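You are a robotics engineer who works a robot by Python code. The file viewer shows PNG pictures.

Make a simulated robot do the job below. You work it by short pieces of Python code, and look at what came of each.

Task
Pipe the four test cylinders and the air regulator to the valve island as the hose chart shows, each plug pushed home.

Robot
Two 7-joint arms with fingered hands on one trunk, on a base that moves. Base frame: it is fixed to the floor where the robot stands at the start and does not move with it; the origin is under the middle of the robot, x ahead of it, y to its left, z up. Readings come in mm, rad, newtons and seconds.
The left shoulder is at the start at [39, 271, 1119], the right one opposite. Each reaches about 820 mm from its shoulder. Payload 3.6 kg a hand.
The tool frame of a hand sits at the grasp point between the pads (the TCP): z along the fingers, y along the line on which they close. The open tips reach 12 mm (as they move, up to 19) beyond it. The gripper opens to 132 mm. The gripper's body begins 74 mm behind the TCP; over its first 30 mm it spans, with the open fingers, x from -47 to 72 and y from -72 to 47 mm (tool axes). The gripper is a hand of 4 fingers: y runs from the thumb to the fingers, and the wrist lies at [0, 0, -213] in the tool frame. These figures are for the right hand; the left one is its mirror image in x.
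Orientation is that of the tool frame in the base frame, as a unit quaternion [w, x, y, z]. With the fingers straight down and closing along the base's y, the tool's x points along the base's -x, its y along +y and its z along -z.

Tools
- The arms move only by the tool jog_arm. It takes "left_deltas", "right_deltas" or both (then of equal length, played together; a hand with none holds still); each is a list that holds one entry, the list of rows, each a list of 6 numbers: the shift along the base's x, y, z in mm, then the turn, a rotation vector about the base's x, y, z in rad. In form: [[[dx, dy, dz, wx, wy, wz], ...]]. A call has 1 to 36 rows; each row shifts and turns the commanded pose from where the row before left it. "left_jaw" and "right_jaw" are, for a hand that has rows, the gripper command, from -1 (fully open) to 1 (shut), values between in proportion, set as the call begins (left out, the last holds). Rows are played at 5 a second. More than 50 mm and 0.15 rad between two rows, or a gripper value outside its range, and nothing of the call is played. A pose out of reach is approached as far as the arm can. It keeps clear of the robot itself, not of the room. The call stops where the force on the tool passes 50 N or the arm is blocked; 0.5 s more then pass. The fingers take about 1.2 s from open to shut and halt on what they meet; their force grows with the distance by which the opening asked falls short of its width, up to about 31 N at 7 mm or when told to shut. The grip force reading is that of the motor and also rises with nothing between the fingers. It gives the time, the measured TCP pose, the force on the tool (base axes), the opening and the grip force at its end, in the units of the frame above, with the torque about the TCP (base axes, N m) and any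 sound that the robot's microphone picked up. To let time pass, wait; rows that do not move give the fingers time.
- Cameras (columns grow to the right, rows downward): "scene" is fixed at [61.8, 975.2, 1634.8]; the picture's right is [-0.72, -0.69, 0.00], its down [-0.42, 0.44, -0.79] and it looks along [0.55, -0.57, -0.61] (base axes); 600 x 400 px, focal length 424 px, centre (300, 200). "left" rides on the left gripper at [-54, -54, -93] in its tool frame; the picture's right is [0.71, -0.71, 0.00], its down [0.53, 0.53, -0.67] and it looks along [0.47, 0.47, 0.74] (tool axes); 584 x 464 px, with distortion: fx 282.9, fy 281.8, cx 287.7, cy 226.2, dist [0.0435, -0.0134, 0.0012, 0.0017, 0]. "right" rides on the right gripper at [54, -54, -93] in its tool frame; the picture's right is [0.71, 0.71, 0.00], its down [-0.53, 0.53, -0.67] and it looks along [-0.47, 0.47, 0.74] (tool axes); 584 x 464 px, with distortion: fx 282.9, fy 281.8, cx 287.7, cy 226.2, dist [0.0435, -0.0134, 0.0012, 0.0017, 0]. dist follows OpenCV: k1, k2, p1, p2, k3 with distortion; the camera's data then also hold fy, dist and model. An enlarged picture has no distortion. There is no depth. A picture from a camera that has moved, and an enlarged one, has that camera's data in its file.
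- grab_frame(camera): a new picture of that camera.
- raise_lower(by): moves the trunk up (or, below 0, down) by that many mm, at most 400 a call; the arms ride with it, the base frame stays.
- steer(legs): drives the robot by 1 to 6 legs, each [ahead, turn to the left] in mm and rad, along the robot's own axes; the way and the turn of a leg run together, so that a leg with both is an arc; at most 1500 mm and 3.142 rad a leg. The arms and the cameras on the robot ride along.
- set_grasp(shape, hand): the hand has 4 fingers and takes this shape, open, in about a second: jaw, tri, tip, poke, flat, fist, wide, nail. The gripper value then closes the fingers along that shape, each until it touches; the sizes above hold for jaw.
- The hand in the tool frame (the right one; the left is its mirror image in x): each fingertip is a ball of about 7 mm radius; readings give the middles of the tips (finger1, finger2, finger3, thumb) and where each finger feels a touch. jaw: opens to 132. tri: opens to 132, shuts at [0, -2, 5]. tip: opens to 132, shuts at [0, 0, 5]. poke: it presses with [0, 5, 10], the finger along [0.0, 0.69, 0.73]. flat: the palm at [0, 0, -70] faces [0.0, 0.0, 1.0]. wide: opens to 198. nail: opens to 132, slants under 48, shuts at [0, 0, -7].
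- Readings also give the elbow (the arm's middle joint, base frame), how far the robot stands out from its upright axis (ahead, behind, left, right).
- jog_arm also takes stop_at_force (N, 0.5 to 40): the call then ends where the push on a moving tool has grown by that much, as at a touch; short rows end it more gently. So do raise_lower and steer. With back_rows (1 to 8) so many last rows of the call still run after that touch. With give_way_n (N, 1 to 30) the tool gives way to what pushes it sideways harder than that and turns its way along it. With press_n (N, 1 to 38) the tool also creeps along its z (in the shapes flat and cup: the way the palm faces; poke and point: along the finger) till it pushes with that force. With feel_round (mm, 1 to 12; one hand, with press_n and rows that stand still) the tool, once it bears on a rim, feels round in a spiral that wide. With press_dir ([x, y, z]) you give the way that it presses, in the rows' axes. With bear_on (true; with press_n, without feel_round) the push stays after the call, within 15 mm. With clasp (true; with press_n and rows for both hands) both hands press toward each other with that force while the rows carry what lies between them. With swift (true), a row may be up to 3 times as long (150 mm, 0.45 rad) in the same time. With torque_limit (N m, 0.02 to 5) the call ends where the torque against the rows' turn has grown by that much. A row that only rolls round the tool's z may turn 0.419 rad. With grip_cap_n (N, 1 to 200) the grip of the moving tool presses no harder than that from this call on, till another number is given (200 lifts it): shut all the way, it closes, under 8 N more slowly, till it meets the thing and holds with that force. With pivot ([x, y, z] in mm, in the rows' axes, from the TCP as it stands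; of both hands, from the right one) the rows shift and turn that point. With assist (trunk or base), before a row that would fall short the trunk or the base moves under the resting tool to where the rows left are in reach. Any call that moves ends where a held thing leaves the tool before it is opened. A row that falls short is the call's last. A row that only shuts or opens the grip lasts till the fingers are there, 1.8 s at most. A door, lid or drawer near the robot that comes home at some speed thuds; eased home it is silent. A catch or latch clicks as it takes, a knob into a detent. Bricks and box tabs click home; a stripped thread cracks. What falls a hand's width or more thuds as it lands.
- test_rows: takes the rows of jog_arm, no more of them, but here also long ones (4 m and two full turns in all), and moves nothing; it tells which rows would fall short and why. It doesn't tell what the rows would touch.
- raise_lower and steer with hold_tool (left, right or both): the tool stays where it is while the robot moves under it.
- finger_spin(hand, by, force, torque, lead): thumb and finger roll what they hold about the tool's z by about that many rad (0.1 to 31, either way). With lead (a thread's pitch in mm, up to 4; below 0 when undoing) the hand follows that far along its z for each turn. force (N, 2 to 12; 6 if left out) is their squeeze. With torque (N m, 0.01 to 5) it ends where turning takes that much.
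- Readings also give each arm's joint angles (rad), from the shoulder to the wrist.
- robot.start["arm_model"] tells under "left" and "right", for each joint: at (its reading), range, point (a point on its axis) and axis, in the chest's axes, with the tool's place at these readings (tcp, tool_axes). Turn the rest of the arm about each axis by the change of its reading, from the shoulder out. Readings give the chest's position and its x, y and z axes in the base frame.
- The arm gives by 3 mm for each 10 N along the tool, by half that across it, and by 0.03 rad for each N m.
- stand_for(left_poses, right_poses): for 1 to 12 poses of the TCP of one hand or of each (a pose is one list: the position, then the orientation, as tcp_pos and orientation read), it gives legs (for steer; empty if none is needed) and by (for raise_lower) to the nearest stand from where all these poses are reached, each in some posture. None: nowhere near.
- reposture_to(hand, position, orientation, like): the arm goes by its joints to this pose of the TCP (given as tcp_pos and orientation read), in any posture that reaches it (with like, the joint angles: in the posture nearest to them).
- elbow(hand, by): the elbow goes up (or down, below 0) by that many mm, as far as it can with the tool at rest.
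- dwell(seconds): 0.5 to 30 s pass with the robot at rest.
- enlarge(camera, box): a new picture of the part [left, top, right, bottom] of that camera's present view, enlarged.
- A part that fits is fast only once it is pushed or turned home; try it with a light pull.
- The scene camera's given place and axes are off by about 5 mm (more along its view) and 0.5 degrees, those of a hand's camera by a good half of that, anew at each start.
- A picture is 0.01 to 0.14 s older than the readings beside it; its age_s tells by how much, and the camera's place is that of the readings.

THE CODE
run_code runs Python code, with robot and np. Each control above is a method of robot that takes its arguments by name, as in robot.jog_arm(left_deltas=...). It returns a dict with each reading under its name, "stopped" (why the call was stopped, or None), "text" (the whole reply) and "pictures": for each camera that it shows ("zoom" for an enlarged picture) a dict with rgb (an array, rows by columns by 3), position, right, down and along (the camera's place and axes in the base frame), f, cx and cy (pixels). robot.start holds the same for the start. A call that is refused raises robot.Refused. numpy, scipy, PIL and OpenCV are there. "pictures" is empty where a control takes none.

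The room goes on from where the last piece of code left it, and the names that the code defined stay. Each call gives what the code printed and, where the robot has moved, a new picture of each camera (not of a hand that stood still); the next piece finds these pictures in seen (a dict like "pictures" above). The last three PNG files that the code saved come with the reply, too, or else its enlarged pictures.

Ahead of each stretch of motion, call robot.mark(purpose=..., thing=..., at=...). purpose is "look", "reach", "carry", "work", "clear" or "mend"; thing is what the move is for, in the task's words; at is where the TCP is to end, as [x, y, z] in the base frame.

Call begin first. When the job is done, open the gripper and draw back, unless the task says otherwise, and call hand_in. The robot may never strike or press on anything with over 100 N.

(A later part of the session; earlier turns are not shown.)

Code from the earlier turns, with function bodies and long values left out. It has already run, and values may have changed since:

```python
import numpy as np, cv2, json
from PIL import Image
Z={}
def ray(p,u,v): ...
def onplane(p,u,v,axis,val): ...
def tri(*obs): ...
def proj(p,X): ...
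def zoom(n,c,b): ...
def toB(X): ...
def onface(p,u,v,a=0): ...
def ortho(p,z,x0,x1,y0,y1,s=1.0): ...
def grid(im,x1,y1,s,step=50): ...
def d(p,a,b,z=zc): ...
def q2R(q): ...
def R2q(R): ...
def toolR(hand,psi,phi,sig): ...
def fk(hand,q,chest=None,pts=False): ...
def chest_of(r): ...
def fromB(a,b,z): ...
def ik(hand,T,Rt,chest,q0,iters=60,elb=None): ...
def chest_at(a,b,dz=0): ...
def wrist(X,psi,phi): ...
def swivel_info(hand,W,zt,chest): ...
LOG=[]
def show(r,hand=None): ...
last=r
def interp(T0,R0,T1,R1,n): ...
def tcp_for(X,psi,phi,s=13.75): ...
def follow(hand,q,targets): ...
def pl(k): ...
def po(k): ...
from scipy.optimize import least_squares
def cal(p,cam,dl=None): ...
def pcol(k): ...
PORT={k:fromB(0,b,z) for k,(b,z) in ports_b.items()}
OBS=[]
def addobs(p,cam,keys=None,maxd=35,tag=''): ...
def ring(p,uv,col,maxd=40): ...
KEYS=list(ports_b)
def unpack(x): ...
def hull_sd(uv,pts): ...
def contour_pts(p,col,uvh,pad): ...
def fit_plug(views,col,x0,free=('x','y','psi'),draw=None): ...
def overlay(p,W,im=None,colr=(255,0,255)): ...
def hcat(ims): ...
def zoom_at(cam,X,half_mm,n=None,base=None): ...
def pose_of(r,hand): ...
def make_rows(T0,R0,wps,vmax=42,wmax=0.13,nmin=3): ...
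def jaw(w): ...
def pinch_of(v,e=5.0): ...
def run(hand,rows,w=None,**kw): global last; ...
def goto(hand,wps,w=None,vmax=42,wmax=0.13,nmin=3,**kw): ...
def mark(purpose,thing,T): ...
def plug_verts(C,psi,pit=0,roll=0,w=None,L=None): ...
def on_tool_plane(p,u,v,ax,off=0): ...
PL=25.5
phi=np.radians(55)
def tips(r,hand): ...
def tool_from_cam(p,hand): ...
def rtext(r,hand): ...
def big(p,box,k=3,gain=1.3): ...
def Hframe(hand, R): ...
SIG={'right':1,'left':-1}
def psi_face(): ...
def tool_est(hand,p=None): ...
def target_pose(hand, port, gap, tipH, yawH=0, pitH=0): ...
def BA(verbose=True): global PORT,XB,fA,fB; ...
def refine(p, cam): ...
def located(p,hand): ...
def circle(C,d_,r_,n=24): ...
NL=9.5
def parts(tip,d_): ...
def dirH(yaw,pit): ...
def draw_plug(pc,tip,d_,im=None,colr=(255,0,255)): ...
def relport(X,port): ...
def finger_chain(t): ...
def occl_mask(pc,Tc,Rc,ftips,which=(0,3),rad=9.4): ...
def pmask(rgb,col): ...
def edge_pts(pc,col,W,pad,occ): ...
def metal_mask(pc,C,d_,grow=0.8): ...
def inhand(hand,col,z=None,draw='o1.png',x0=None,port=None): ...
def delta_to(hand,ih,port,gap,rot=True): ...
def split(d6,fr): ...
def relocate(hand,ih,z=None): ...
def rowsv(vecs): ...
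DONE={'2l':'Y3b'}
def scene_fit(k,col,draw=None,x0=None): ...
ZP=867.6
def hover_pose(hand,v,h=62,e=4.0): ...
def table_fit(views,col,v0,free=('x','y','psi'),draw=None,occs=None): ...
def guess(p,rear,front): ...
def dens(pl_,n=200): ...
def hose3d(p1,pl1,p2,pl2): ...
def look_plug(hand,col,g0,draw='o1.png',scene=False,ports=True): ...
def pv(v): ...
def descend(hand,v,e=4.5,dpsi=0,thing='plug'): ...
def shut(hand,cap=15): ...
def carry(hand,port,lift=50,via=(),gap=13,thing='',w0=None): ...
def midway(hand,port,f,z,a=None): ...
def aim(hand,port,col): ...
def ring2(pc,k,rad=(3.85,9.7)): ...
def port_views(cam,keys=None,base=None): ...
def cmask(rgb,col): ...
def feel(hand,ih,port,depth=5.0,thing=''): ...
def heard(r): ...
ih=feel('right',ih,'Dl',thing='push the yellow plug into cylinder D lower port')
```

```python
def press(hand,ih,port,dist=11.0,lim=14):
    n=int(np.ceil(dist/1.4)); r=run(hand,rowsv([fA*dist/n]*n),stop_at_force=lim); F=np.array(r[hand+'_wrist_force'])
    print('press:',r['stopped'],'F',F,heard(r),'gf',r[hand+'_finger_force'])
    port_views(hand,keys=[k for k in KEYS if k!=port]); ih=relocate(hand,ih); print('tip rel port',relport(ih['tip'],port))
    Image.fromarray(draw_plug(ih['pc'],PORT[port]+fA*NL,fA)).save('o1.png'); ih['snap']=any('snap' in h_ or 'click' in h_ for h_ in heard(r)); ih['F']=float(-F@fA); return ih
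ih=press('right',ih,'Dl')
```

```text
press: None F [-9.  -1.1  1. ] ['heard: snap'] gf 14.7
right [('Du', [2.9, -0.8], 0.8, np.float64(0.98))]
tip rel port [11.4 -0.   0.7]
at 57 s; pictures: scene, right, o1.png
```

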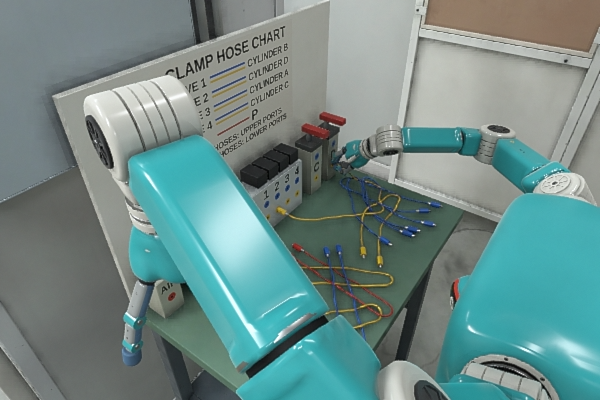

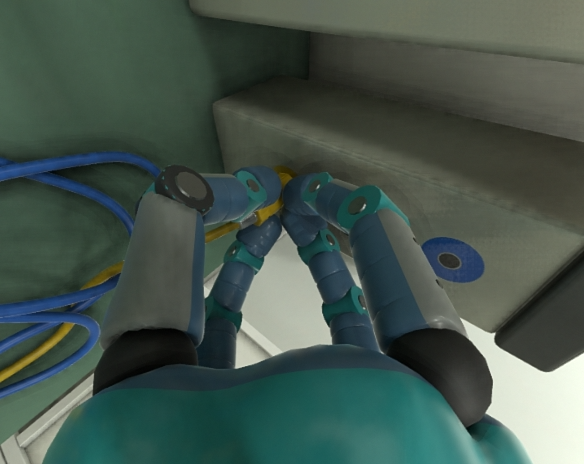

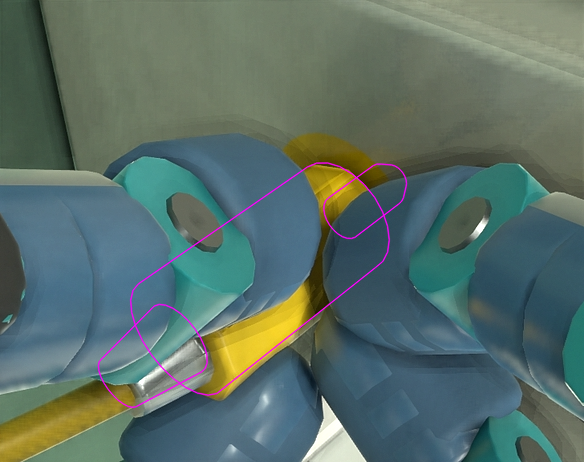

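```python
def pull(hand,ih,port):
    dist=0.5*max(ih['F'],0)+3.0
    r=run(hand,rowsv([-fA*dist*f for f in (.35,.35,.2,.1,0,0)])); F=np.array(r[hand+'_mean force'])
    port_views(hand,keys=[k for k in KEYS if k!=port]); ih=relocate(hand,ih); e=relport(ih['tip'],port)
    ih['pull']=float(F@fA); ih['room']=float(ih['tipH'][0]-e[0])
    print('pull: F',F,'along %.1f'%ih['pull'],heard(r),'tip rel port',e,'room %.1f'%ih['room'])
    Image.fromarray(draw_plug(ih['pc'],PORT[port]+fA*NL,fA)).save('o1.png'); return ih
ih=pull('right',ih,'Dl')
def topview(name='o2.png',box=(255,150,465,290),ext=(330,800,-80,520),s=0.65):
    z=cal(zoom('top','scene',list(box)),'scene'); Image.fromarray(grid(ortho(z,865,*ext,s),ext[1],ext[3],s)).save(name); return z
zt=topview(); Image.fromarray(big(zoom('s2','scene',[325,165,455,270]),(0,0,600,400),2,1.1)).save('o3.png')
```

```text
right [('Du', [1.1, -0.7], 0.9, np.float64(0.99))]
pull: F [ 3.8  1.8 -0.7] along 4.0 [] tip rel port [9.6 0.2 0.9] room 18.2
at 59 s; pictures: scene, o1.png, o2.png, o3.png
```

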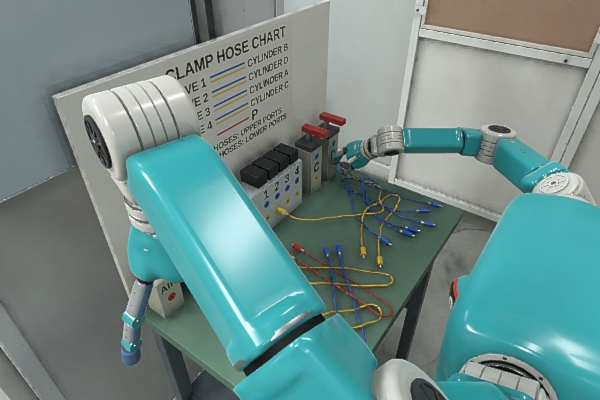

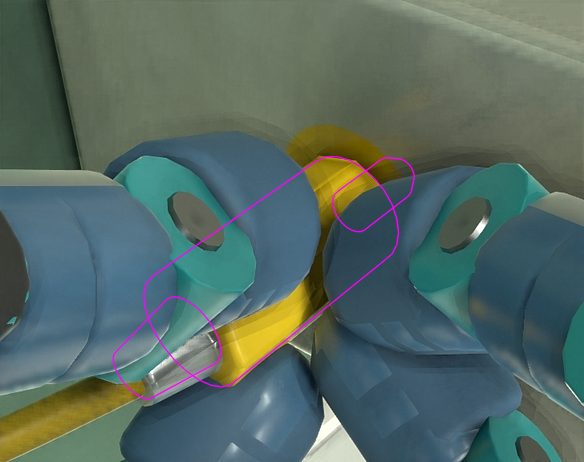

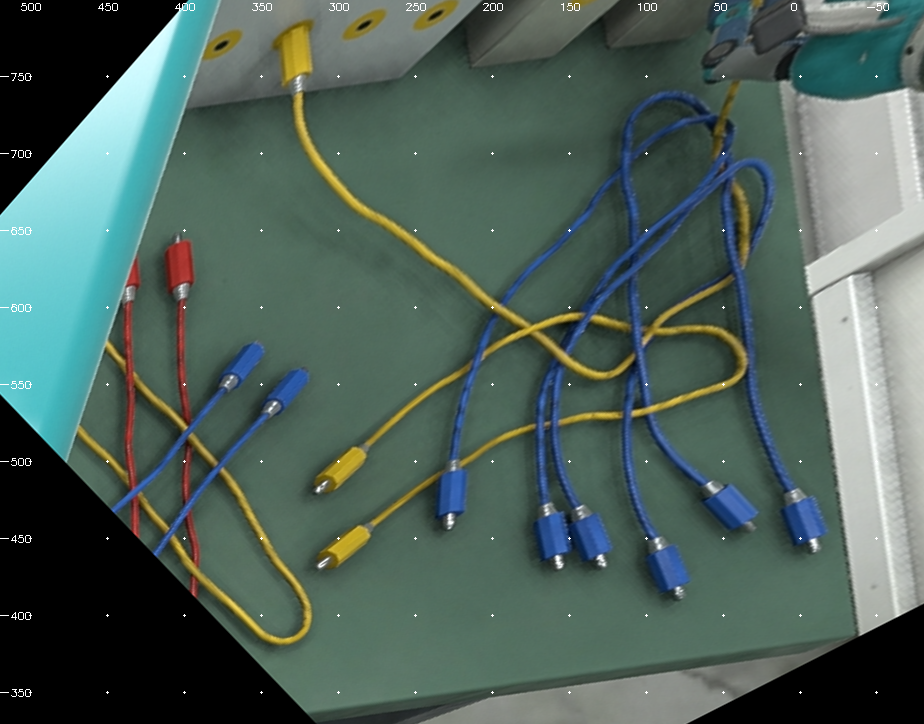

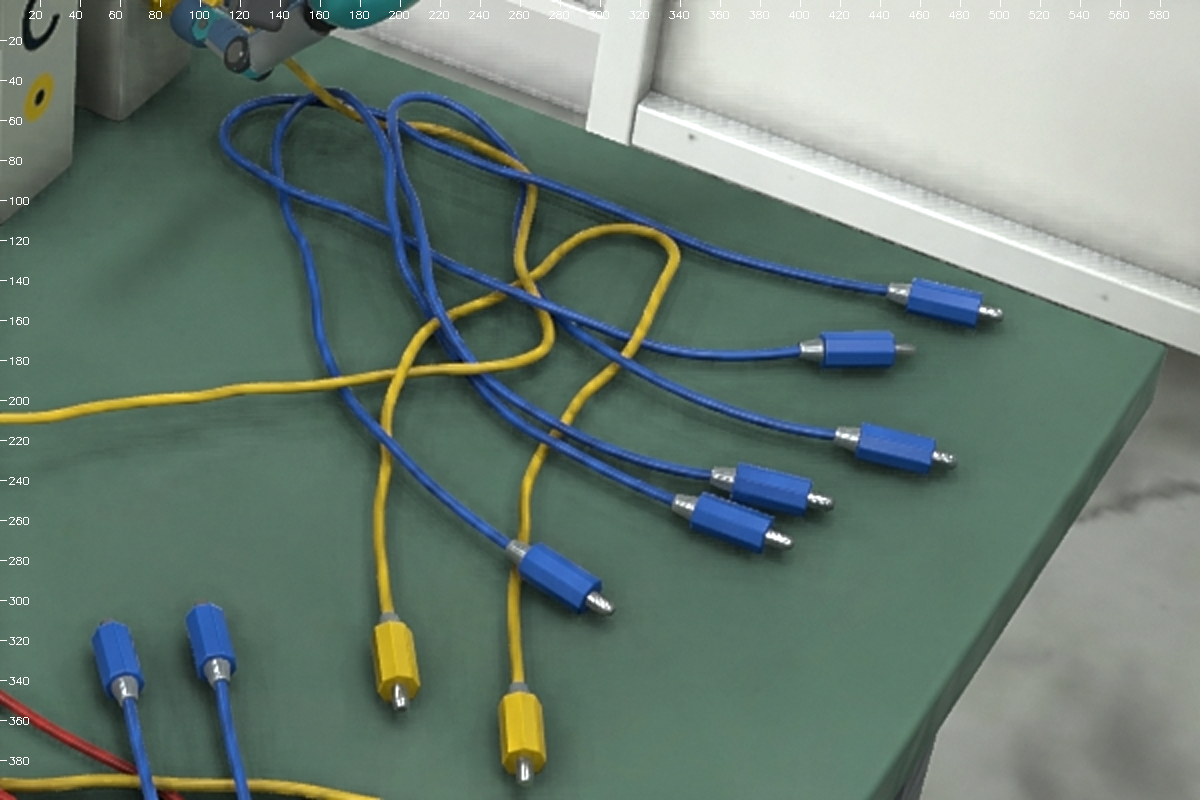

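```python
def scene_plug(col,rear,front,p,draw='o2.png'):
    g0=guess(p,rear,front); z=cal(zoom_at('scene',[g0['x'],g0['y'],ZP],25),'scene'); v=table_fit([z],col,g0,draw=draw); print('scene',pv(v),'B',toB([v['x'],v['y'],v['z']])); return v
def hover_pose(hand,v,h=58,back=26,dpsi=0):
    psi=v['psi']+dpsi; d_=np.array([np.cos(psi),np.sin(psi),0])
    return tcp_for(pinch_of(v,4.5)+[0,0,h]-d_*back,psi,phi,s=13.7),toolR(hand,psi,phi,SIG[hand])
def let_go(hand,ih,port,name):
    T,R=pose_of(last,hand); mark('clear','plug seated in port '+port,T-8*fA+[0,0,22])
    if ih['room']<18:
        dist=min(19.5-ih['room'],5.5); r=run(hand,rowsv([fA*0,-fA*dist*0.5,-fA*dist*0.5]),grip_cap_n=3,stop_at_force=6); print('slide',r['stopped'],r[hand+'_wrist_force'])
    r=run(hand,rowsv([-fA*0.5,-fA*2+[0,0,5],-fA*5+[0,0,16]]),w=29,grip_cap_n=15); DONE[port]=name
    print('let go:',r['stopped'],r[hand+'_wrist_force'],heard(r),r[hand+'_grip_width'])
def to_hover(hand,v,thing,via=(),h=58,back=26,dpsi=0,vmax=40):
    Th,Rh=hover_pose(hand,v,h,back,dpsi); wps=list(via)+[(Th,Rh)]
    t=robot.test_rows(**{hand+'_deltas':[make_rows(*pose_of(last,hand),wps,vmax)[:36]]})['text']
    if not t.startswith('every row'): print(t); return None
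    mark('reach',thing,tcp_for(pinch_of(v,4.5),v['psi'],phi)); r=goto(hand,wps,w=29,vmax=vmax); show(r,hand); return r
s2=cal(Z['s2'],'scene'); v=scene_plug('y',(197,311),(200,348),s2)
let_go('right',ih,'Dl','Y3a')
T,R=pose_of(last,'right'); Th,Rh=hover_pose('right',v); mid=interp(T,R,Th,Rh,10)[3]
r=to_hover('right',v,'plug of the second yellow hose',via=[(np.r_[mid[0][:2],975],mid[1])])
port_views('right'); v=look_plug('right','y',v)
```

```text
scene {'z': 867.6, 'pit': 0.0, 'roll': -11.28, 'x': 492.36, 'y': 301.85, 'psi': 132.25, 'med': 0.17, 'n': 94.0} B [-246.6  -32.5    7.6]
let go: None [0.0, 0.1, -0.3] [] 29.1
stopped: None t 65.3
right tcp [514.0, 279.0, 940.1] B [-228.2  -58.    80.1] F [-0.5, 0.9, -0.3] w 28.9 gf 0.0 q [1.077, 0.853, -0.756, 1.525, 2.213, -1.571, -0.51] elb [432.8, -54.5, 1008.0]
   tips [[20.2, -0.3, 6.5], [-0.1, 20.5, 5.0], [-21.0, -0.2, 4.7], [0.4, -20.5, 5.1]] []
right [('AIR', [-0.5, 1.1], 0.6, np.float64(0.97)), ('Al', [-0.3, 1.0], 1.0, np.float64(0.98))]
{'z': 867.6, 'pit': 0.0, 'roll': -12.44, 'x': 493.1, 'y': 300.93, 'psi': 132.54, 'med': 0.04, 'n': 370.0} B [-246.   -33.5    7.6]
at 65 s; pictures: scene, right, o2.png, o1.png
```

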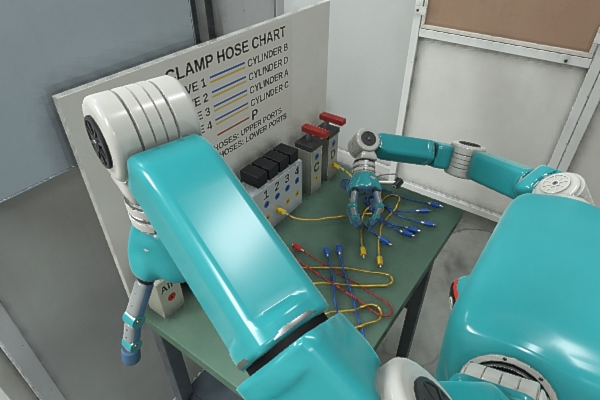

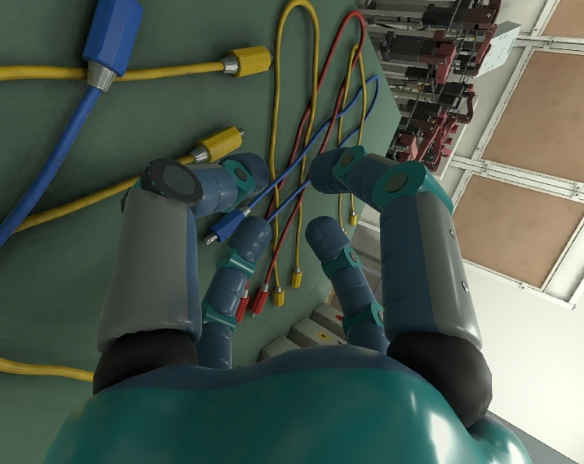

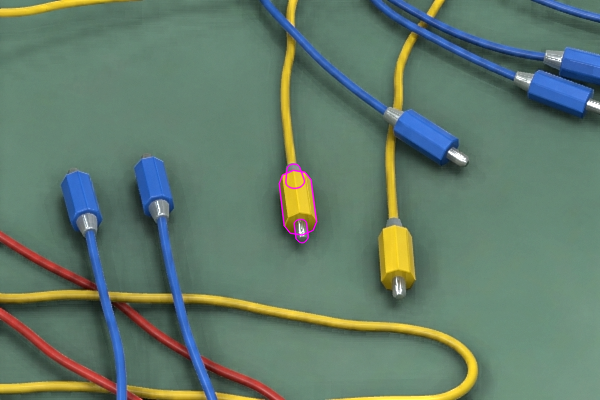

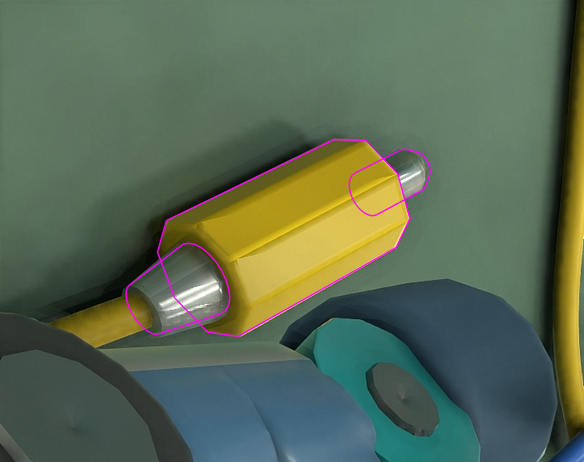

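```python
def grab(hand,v,thing,e=4.5,dpsi=0):
    r=descend(hand,v,e,dpsi,thing); Te,Re=tool_est(hand); tz=(Te+np.array(r[hand+'_fingertips'])@Re.T)[2:,2].mean()
    Image.fromarray(robot.enlarge(camera=hand,box=[215,135,335,240] if hand=='right' else [241,135,361,240])['pictures']['zoom']['rgb']).save('o2.png')
    if tz>v['z']+3.6: print('tips too high',tz); return False
    r=shut(hand); ft=np.array(r[hand+'_fingertips']); rr=np.hypot(ft[2:,0],ft[2:,1])
    return bool(rr.min()>12.5)
if grab('right',v,'plug of the second yellow hose'):
    r=carry('right','4l',lift=50,via=[midway('right','4l',0.45,930)],thing='yellow plug to valve 4 lower port')
    if r: ih=aim('right','4l','y')
```

```text
above: err [  1.4  -1.8 -18.4]
stopped in row 6 (right hand): the force on the tool changed by as much as was asked; the commanded pose now lies on the row's line, as far along as the tool got
down: tcp-target [ 0.6 -0.6  1.1] F [0.4, 0.1, 3.0] touch [None, None, [-37.9, -4.5, -3.3], [-4.3, -22.1, 12.3]] rear tips z [868.2 868.1]
shut: w 13.3 gf 0.0 tips [[7.4, -0.3, 7.1], [-0.4, 9.4, 6.2], [-17.9, -0.1, 6.4], [0.4, -17.8, 5.8]] touch [None, None, [-13.6, -3.2, 6.6], [-3.4, -14.5, 6.6]] F [0.1, 0.1, 1.3]
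carried: None w 0.0 gf 15.7 tips [[-8.7, 0.3, 7.0], [0.8, -8.0, 7.3]] F [0.1, 0.3, 0.2] q [1.061, 0.7, -0.843, 1.833, 0.375, -1.424, 1.916] elbow [436.5, -13.9, 977.7]
right [('3l', [0.7, 0.2], 1.0, np.float64(0.99)), ('3u', [0.8, -0.0], 1.0, np.float64(0.99)), ('4l', [1.1, 0.3], 1.0, np.float64(0.99)), ('4u', [1.1, 0.0], 1.0, np.float64(0.99)), ('Cl', [1.6, 0.5], 1.0, np.float64(1.0))]
Traceback (most recent call last):
  File "code54", line 10, in <module>
    if r: ih=aim('right','4l','y')
             ~~~^^^^^^^^^^^^^^^^^^
  File "code47", line 19, in aim
    ih=inhand(hand,col,port=port); print('tip rel port',relport(ih['tip'],port)); return ih
  File "code33", line 47, in inhand
    ss=[least_squares(res,np.r_[x[:5],ro],x_scale=[1,1,1,.05,.05,.1]) for ro in ((0.01,0.26,-0.26) if pad<4 else (0.01,))]
        ~~~~~~~~~~~~~^^^^^^^^^^^^^^^^^^^^^^^^^^^^^^^^^^^^^^^^^^^^^^^^
  File "code33", line 46, in res
    e=hull_sd(proj(pc,model(x)[0]),pts)/sc/fs; return np.r_[np.sign(e)*np.sqrt(np.log1p(e*e))*np.sqrt(60/len(pts)),(x-pr)/sg]
                                                                                                      ~~^~~~~~~~~
ZeroDivisionError: division by zero
at 74 s; pictures: scene, right, o2.png
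```

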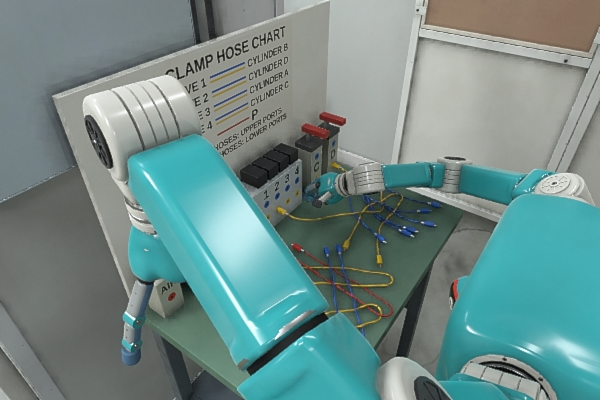

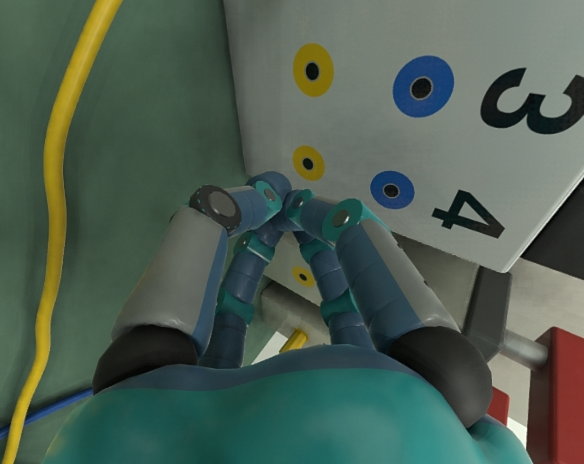

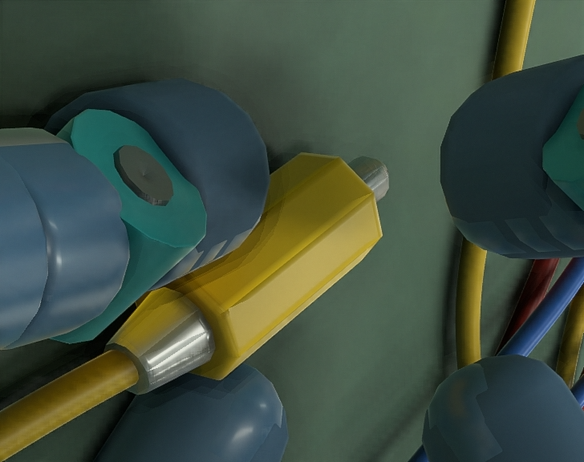

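```python
print([heard(L_) for L_ in LOG[-4:]],[L_['time_s'] for L_ in LOG[-4:]])
Image.fromarray(big(zoom('s2','scene',[315,180,445,285]),(0,0,600,400),2,1.1)).save('o3.png')
```

```text
[[], [], [], []] [66.4, 68.1, 69.2, 74.0]
at 74 s; pictures: o3.png
```

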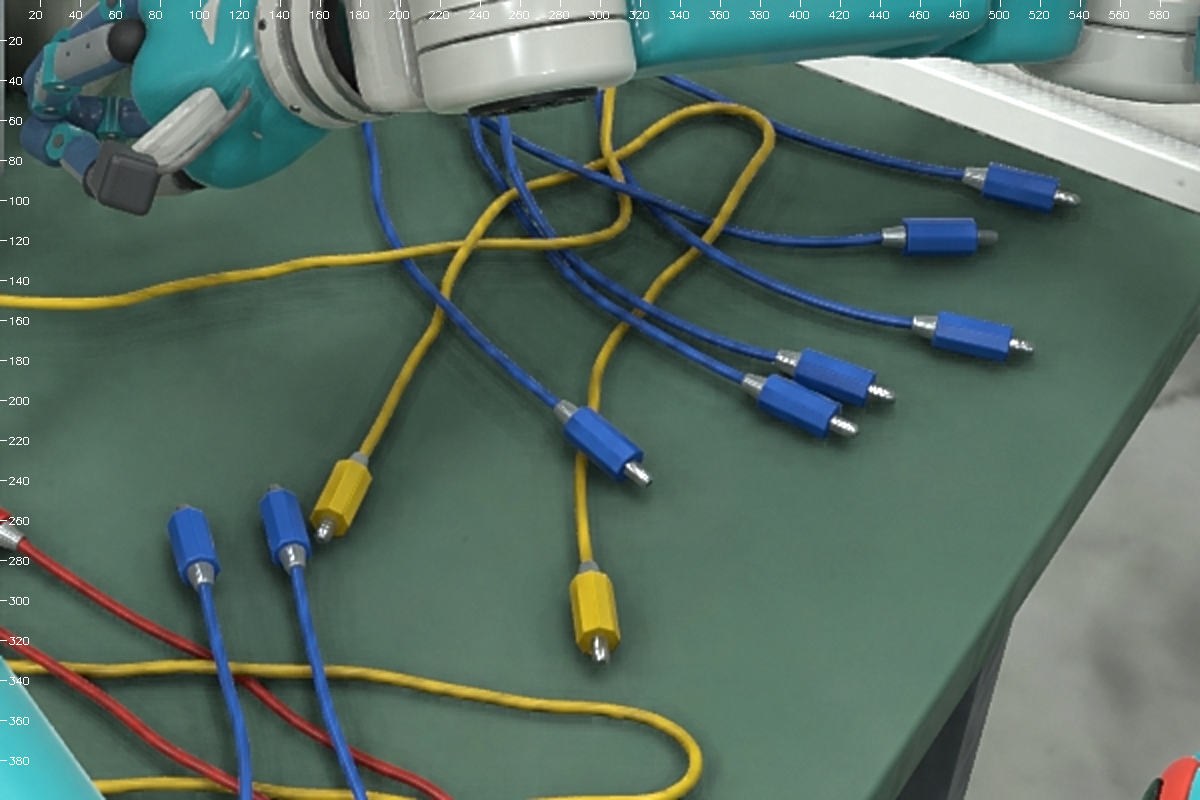

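```python
def shut(hand,cap=15):
    global last
    r=run(hand,rowsv([[0,0,-0.8],[0,0,-0.7],[0,0,-0.5]]+[[0,0,0]]*4),w=0,grip_cap_n=cap)
    for i in range(3):
        if r[hand+'_finger_force']>=0.7*cap: break
        print('wait, gf',r[hand+'_finger_force']); r=last=robot.dwell(seconds=0.5)
    print('shut: w',r[hand+'_grip_width'],'gf',r[hand+'_finger_force'],'tips',r[hand+'_fingertips'],'touch',r.get(hand+'_touch'),'F',r[hand+'_wrist_force']); return r
def grab(hand,v,thing,e=4.5,dpsi=0):
    r=descend(hand,v,e,dpsi,thing); Te,Re=tool_est(hand); tz=(Te+np.array(r[hand+'_fingertips'])@Re.T)[2:,2].mean()
    if tz>v['z']+3.6: print('tips too high',tz); return False
    r=shut(hand); ft=np.array(r[hand+'_fingertips']); rr=np.hypot(ft[2:,0],ft[2:,1])
    return bool(rr.min()>12.5 and r[hand+'_finger_force']>5)
def held(hand):
    ft=np.array(last[hand+'_fingertips']); return bool(np.hypot(ft[2:,0],ft[2:,1]).min()>11.5)
v=scene_plug('y',(178,232),(165,262),cal(Z['s2'],'scene'))
mark('mend','pick the slipped yellow plug up again',tcp_for(pinch_of(v,4.5),v['psi'],phi))
last=robot.elbow(hand='right',by=100); show(last,'right')
T,R=pose_of(last,'right'); Th,Rh=hover_pose('right',v); mid=interp(T,R,Th,Rh,10)[2]
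wps=[(np.r_[mid[0][:2],950],mid[1]),(Th,Rh)]
r=goto('right',wps,w=29,vmax=40); show(r,'right')
port_views('right'); v=look_plug('right','y',v)
```

```text
scene {'z': 867.6, 'pit': 0.0, 'roll': 13.78, 'x': 539.24, 'y': 313.01, 'psi': 111.08, 'med': 0.12, 'n': 93.0} B [-198.7  -27.7    7.6]
stopped: None t 75.2
right tcp [710.3, 274.9, 923.6] B [-34.2 -88.1  63.6] F [-0.5, -0.7, 0.2] w 0.0 gf 14.7 q [1.386, 0.871, -1.302, 1.841, 0.536, -1.255, 2.265] elb [456.3, -26.1, 1079.8]
   tips [[-3.2, -0.8, 0.7], [0.4, 8.2, 8.6], [-8.7, 0.3, 7.0], [0.8, -8.0, 7.3]] []
stopped: None t 78.9
right tcp [548.6, 283.9, 940.0] B [-193.3  -57.8   80. ] F [-0.4, 0.7, -0.4] w 29.0 gf 0.1 q [1.234, 1.089, -1.117, 1.648, 2.407, -1.084, -0.456] elb [419.6, -95.0, 1074.8]
   tips [[21.5, 0.4, 4.3], [0.8, 21.4, 5.3], [-21.5, 0.2, 5.5], [0.4, -21.5, 4.6]] []
right [('Al', [4.9, 0.3], 1.0, np.float64(0.99)), ('P', [3.5, -0.0], 1.0, np.float64(0.99)), ('1l', [3.2, -0.1], 1.0, np.float64(1.0))]
{'z': 867.6, 'pit': 0.0, 'roll': -17.13, 'x': 539.3, 'y': 312.97, 'psi': 110.7, 'med': 0.06, 'n': 326.0} B [-198.6  -27.7    7.6]
at 79 s; pictures: scene, right, o2.png, o1.png
```

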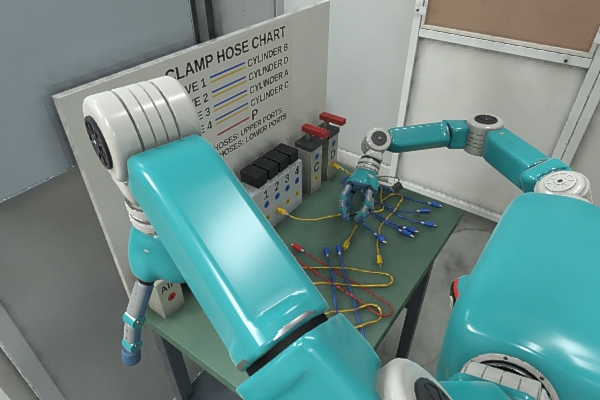

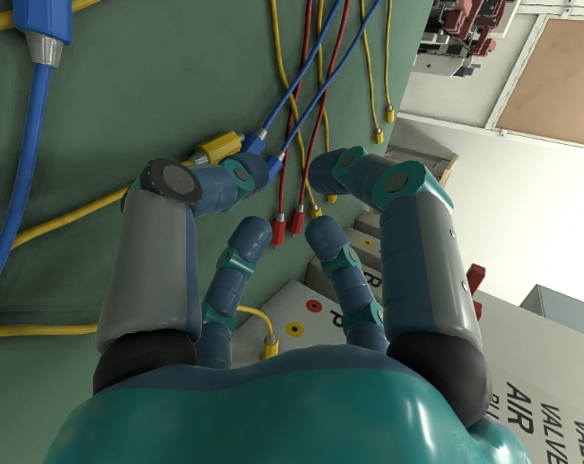

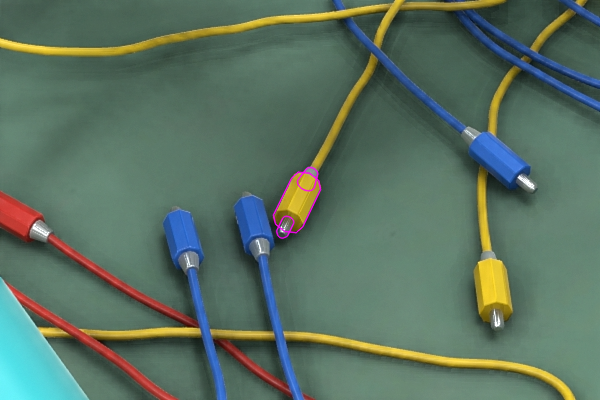

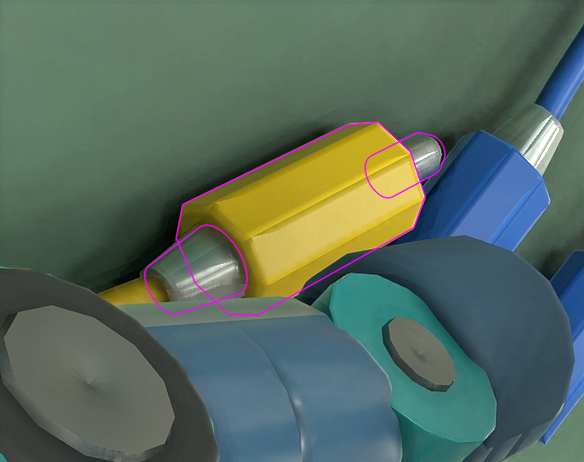

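```python
ok=grab('right',v,'plug of the second yellow hose'); print(ok)
Image.fromarray(robot.enlarge(camera='right',box=[215,135,335,240])['pictures']['zoom']['rgb']).save('o2.png')
if ok: ih0=inhand('right','y',draw='o3.png')
```

```text
above: err [ -0.1  -0.2 -15.5]
stopped in row 8 (right hand): the force on the tool changed by as much as was asked; the commanded pose now lies on the row's line, as far along as the tool got
down: tcp-target [ 0.4 -0.3  1.3] F [0.1, 0.5, 2.4] touch [None, None, [-38.2, -4.0, -2.9], [-4.1, -23.5, 12.9]] rear tips z [868.8 868. ]
wait, gf 10.4
wait, gf 10.3
wait, gf 10.0
shut: w 13.8 gf 10.8 tips [[6.4, -0.3, 5.7], [0.1, 3.4, 3.5], [-14.3, 0.0, 3.6], [0.2, -16.3, 4.8]] touch [None, None, [-12.1, -3.3, 4.1], [-2.4, -14.6, 4.6]] F [-0.1, -0.9, -0.8]
True
inhand e 4.3 lat 0.0 up -1.3 yaw -0.7 pit -1.5 roll -20 tipH [ 28.    0.4 -13.3] n 170 med 0.07 rings 0 mid [ -2.7   0.8 -11.2]
at 86 s; pictures: scene, right, o2.png, o3.png
```

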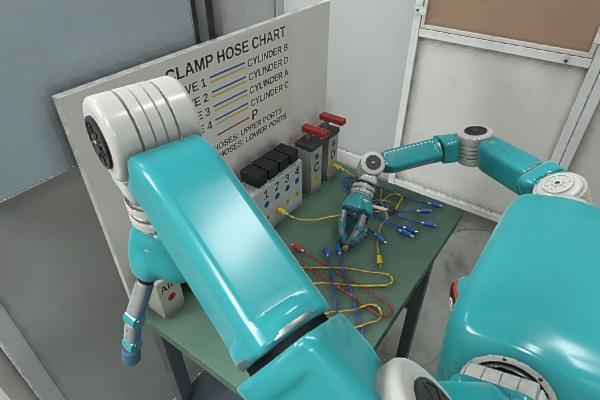

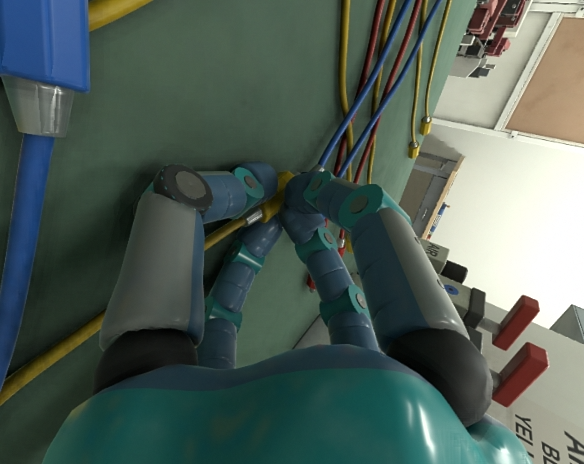

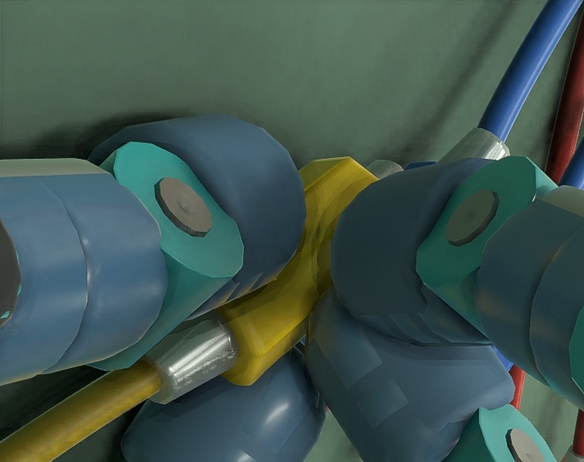

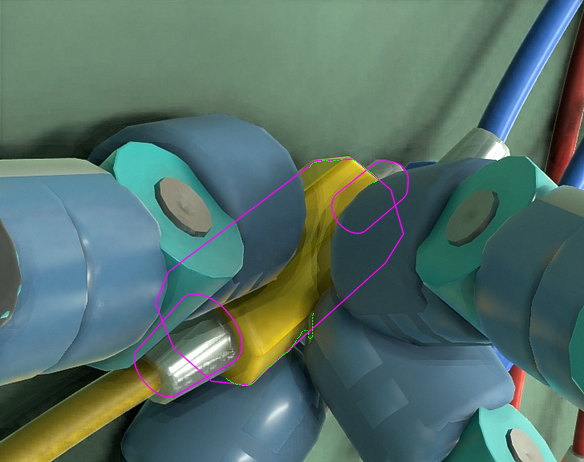

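```python
def shut(hand,cap=15):
    global last
    r=run(hand,rowsv([[0,0,-0.8],[0,0,-0.7],[0,0,-0.5]]+[[0,0,0]]*4),w=0,grip_cap_n=cap)
    for i in range(3):
        if r[hand+'_finger_force']>=6: break
        print('wait, gf',r[hand+'_finger_force']); r=last=robot.dwell(seconds=0.5)
    print('shut: w',r[hand+'_grip_width'],'gf',r[hand+'_finger_force'],'tips',r[hand+'_fingertips'],'F',r[hand+'_wrist_force']); return r
TIP0=np.array([27.7,0.5,-12.8])
r=carry('right','4l',lift=45,via=[midway('right','4l',0.45,928)],thing='yellow plug to valve 4 lower port')
if r and held('right'): ih=aim('right','4l','y')
```

```text
carried: stopped in row 16 (right hand): the held thing left the tool; the commanded pose is now the measured one w 3.4 gf 0.0 tips [[-10.2, -0.1, 6.5], [0.3, -11.9, 4.8]] F [0.2, -1.1, -0.3] q [1.361, 1.056, -1.325, 1.99, 0.627, -0.892, 2.018] elbow [433.6, -80.4, 1095.8]
at 89 s; pictures: scene, right
```

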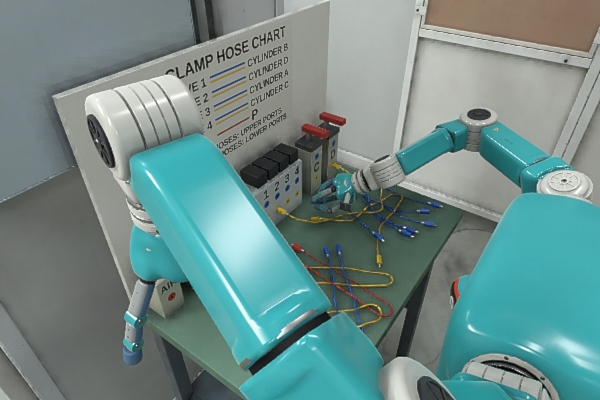

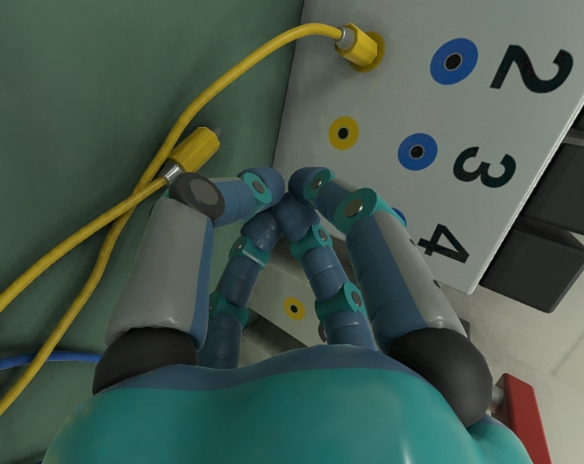

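```python
rtext(last,'right')
Image.fromarray(big(zoom('s2','scene',[285,165,445,275]),(0,0,600,400),2,1.1)).save('o3.png')
Image.fromarray(zoom('rh','right',[110,90,340,270])['rgb']).save('o2.png')
```

```text
time_s: 89.1
right_tcp_pos: [669.8, 282.1, 926.3]
right_orientation: [0.058, 0.704, 0.54, 0.458]
right_wrist_force: [0.2, -1.1, -0.3]
right_torque: [0.0, 0.0, -0.03]
right_grip_width: 3.4
right_finger_force: 0.0
right_shape: jaw
right_fingertips: [[8.7, 0.1, 9.0], [0.0, -1.2, 3.0], [-10.2, -0.1, 6.5], [0.3, -11.9, 4.8]]
right_joint angles: [1.361, 1.056, -1.325, 1.99, 0.627, -0.892, 2.018]
right_elbow: [433.6, -80.4, 1095.8]
right joints allow a turn about the tool's z of: [2.443, -6.283]
stopped in row 16 (right hand): the held thing left the tool; the commanded pose is now the measured one
at 89 s; pictures: o3.png, o2.png
```

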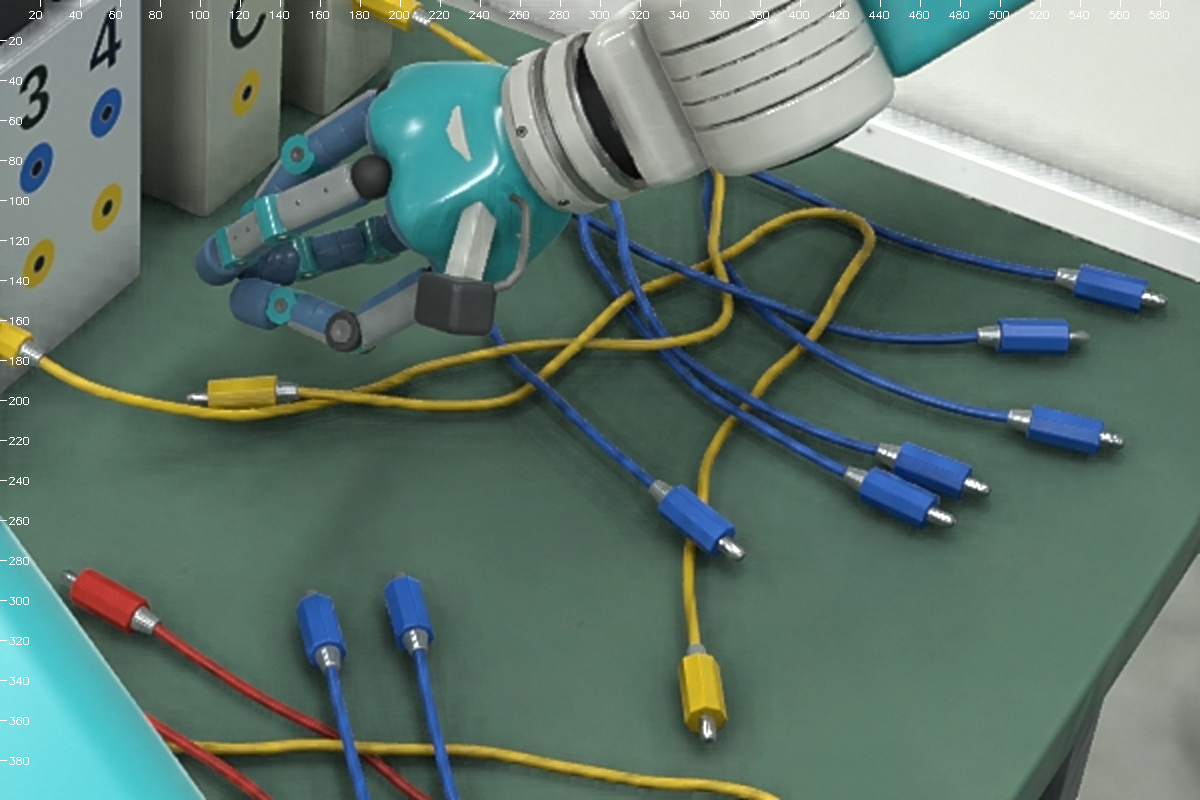

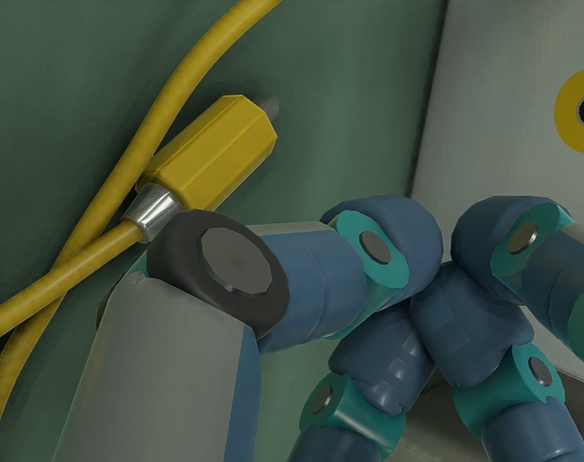

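```python
port_views('right')
g0=guess(cal(seen['right'],'right'),(181,164),(208,138)); v=look_plug('right','y',g0)
s2=cal(Z['s2'],'scene'); zs=cal(zoom_at('scene',[v['x'],v['y'],ZP],25),'scene')
pc=located(zoom_at('right',[v['x'],v['y'],ZP],26),'right')[0]
v2=table_fit([pc,zs],'y',v,free=('x','y','z','psi','pit'),draw='o2.png'); print(pv(v2))
g=robot.grab_frame(camera='right')['pictures']['right']; pc=located(g,'right')[0]
H1=hose3d(pc,[(320,30),(290,35),(250,60),(215,88),(190,113),(170,143),(150,172),(110,235),(88,290),(60,337),(30,376)],s2,[(20,180),(45,194),(80,203),(120,208),(160,203),(195,190),(230,179),(270,172),(320,171),(350,168)])
d_=dirH(v['psi'],0); l=np.array([-d_[1],d_[0],0]); pin=pinch_of(v,4.5)
print([np.round([(X-pin)@d_,(X-pin)@l,X[2]-861]).tolist() for X in H1])
```

```text
right [('2u', [1.1, 0.5], 1.0, np.float64(0.99)), ('3l', [1.2, 0.6], 1.0, np.float64(1.0)), ('3u', [1.2, 0.5], 1.0, np.float64(0.99)), ('Cl', [1.5, 0.7], 1.0, np.float64(1.0))]
{'z': 867.6, 'pit': 0.0, 'roll': 31.35, 'x': 665.46, 'y': 291.32, 'psi': 45.65, 'med': 0.14, 'n': 332.0} B [-76.5 -65.9   7.6]
{'z': 872.09, 'pit': -3.31, 'roll': -15.22, 'x': 659.74, 'y': 292.69, 'psi': 32.98, 'med': 0.51, 'n': 385.0}
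[-42.2  -1.5  43.6] 0.4
[-57.5  -8.1  38.7] 0.1
[-72.  -21.4  31.5] 0.3
[-81.3 -34.8  23.1] 0.3
[-88.5 -46.4  17.9] 0.1
[-91.2 -60.9   9.7] 0.3
[-97.3 -75.1   5.2] 0.3
[-120.1  -96.4   15.2] 0.3
[-125.9 -124.2    8.5] 0.2
[-136.  -145.1    6. ] 0.1
[-147.4 -156.5    7.5] 0.0
[[75.0, 30.0, 43.0], [59.0, 34.0, 38.0], [39.0, 32.0, 31.0], [24.0, 28.0, 22.0], [11.0, 23.0, 17.0], [-0.0, 13.0, 9.0], [-14.0, 6.0, 4.0], [-45.0, 3.0, 14.0], [-67.0, -15.0, 8.0], [-87.0, -26.0, 5.0], [-103.0, -28.0, 7.0]]
at 89 s; pictures: o1.png, o2.png
```

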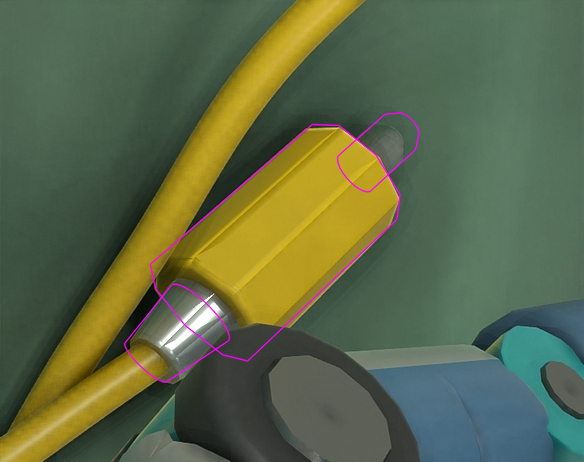

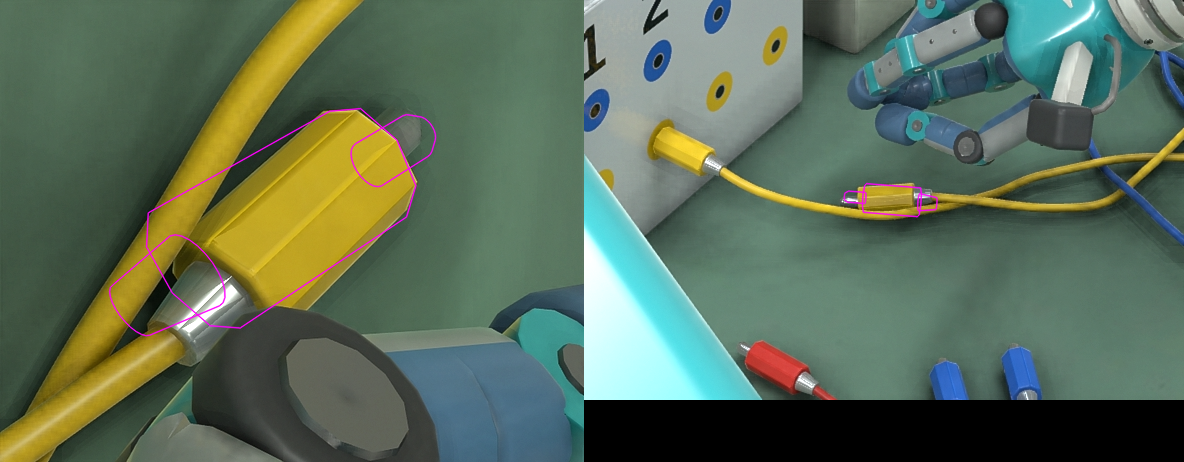

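```python
pc=located(zoom_at('right',[v['x'],v['y'],ZP],26),'right')[0]
occ=np.zeros(pc['rgb'].shape[:2],np.uint8)
cv2.polylines(occ,[np.array([(345,-5),(275,60),(215,160),(150,255),(90,340),(30,430)])],False,1,62)
cv2.fillPoly(occ,[np.array([(170,460),(190,350),(240,305),(320,300),(420,350),(584,300),(584,460)])],1)
for pit in (0,-5,-10,-15):
    u=table_fit([pc],'y',dict(x=665,y=291.5,z=ZP+PL/2*np.sin(np.radians(-pit)),psi=np.radians(45),pit=np.radians(pit)),occs=[occ],draw='o%d.png'%(-pit//5)); print(pv(u))
    C=np.array([u[k] for k in 'xyz']); d_=dirH(u['psi'],u['pit']); print(proj(zs,[C+d_*(PL/2+NL),C-d_*(PL/2+8)]).ravel())
```

```text
{'z': 867.6, 'pit': 0.0, 'roll': -14.23, 'x': 665.64, 'y': 291.23, 'psi': 47.24, 'med': 0.15, 'n': 298.0}
[253.2 202.2 344.7 198.7]
{'z': 868.71, 'pit': -5.0, 'roll': -13.44, 'x': 664.65, 'y': 291.43, 'psi': 43.18, 'med': 0.1, 'n': 298.0}
[254.5 202.5 346.2 197.1]
{'z': 869.81, 'pit': -10.0, 'roll': -12.89, 'x': 663.83, 'y': 291.78, 'psi': 39.27, 'med': 0.06, 'n': 298.0}
[255.9 202.9 346.7 195.4]
{'z': 870.9, 'pit': -15.0, 'roll': -12.38, 'x': 663.14, 'y': 292.25, 'psi': 35.2, 'med': 0.07, 'n': 298.0}
[257.5 203.3 346.3 193.8]
at 89 s; pictures: o1.png, o2.png, o3.png
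```

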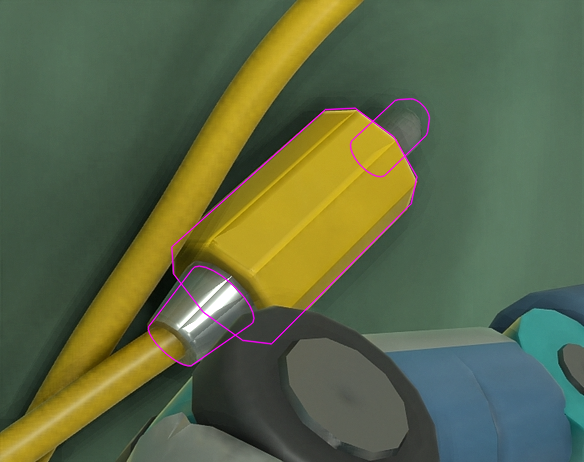

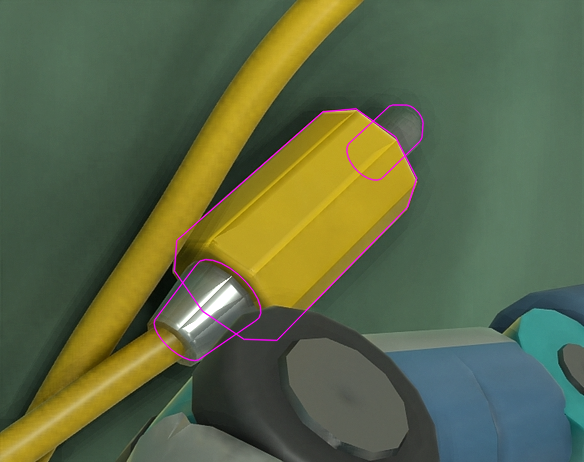

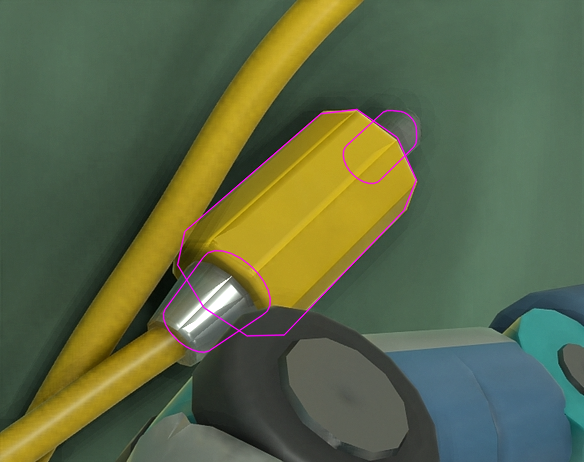

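```python
v.update(x=664.1,y=291.6,z=870.6,psi=np.radians(41))
def descend(hand,v,e=4.5,dpsi=0,thing='plug',purpose='reach'):
    psi=v['psi']+dpsi; Rg=toolR(hand,psi,phi,SIG[hand]); Tg=tcp_for(pinch_of(v,e),psi,phi,s=13.7)
    mark(purpose,thing,Tg)
    rows=make_rows(v['Tc'],v['Rc'],[(Tg+[0,0,17],Rg)],vmax=22); r=run(hand,rows,w=29)
    Te,Re=tool_est(hand); d=Tg-Te; print('above: err',d)
    if abs(d[0])<0.8: d[0]*=0.5
    if abs(d[1])<0.8: d[1]*=0.5
    h=max(-d[2]-2.0,3); n=8 if v['z']<ZP+1 else 2
    rows=rowsv([[d[0],d[1],-h*0.3],[0,0,-h*0.3],[0,0,-h*0.25],[0,0,-h*0.15]]+[[0,0,-1.0]]*n)
    r=run(hand,rows,stop_at_force=2.5); print(r['stopped']); Te,Re=tool_est(hand)
    print('down: tcp-target',Te-Tg,'F',r[hand+'_wrist_force'],'touch',r.get(hand+'_touch'),'rear tips z',(Te+np.array(r[hand+'_fingertips'])@Re.T)[2:,2])
    return r
r=descend('right',v,e=5.0,thing='pick the slipped yellow plug up again',purpose='mend')
Image.fromarray(hcat([zoom('s2','scene',[290,185,370,245])['rgb'],zoom('rh','right',[195,115,345,245])['rgb']])).save('o2.png')
```

```text
above: err [ -1.5  -0.1 -16.7]
None
down: tcp-target [-0.2  2.1  0.5] F [1.0, -0.6, 2.1] touch None rear tips z [870.  871.6]
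at 92 s; pictures: scene, right, o2.png
```

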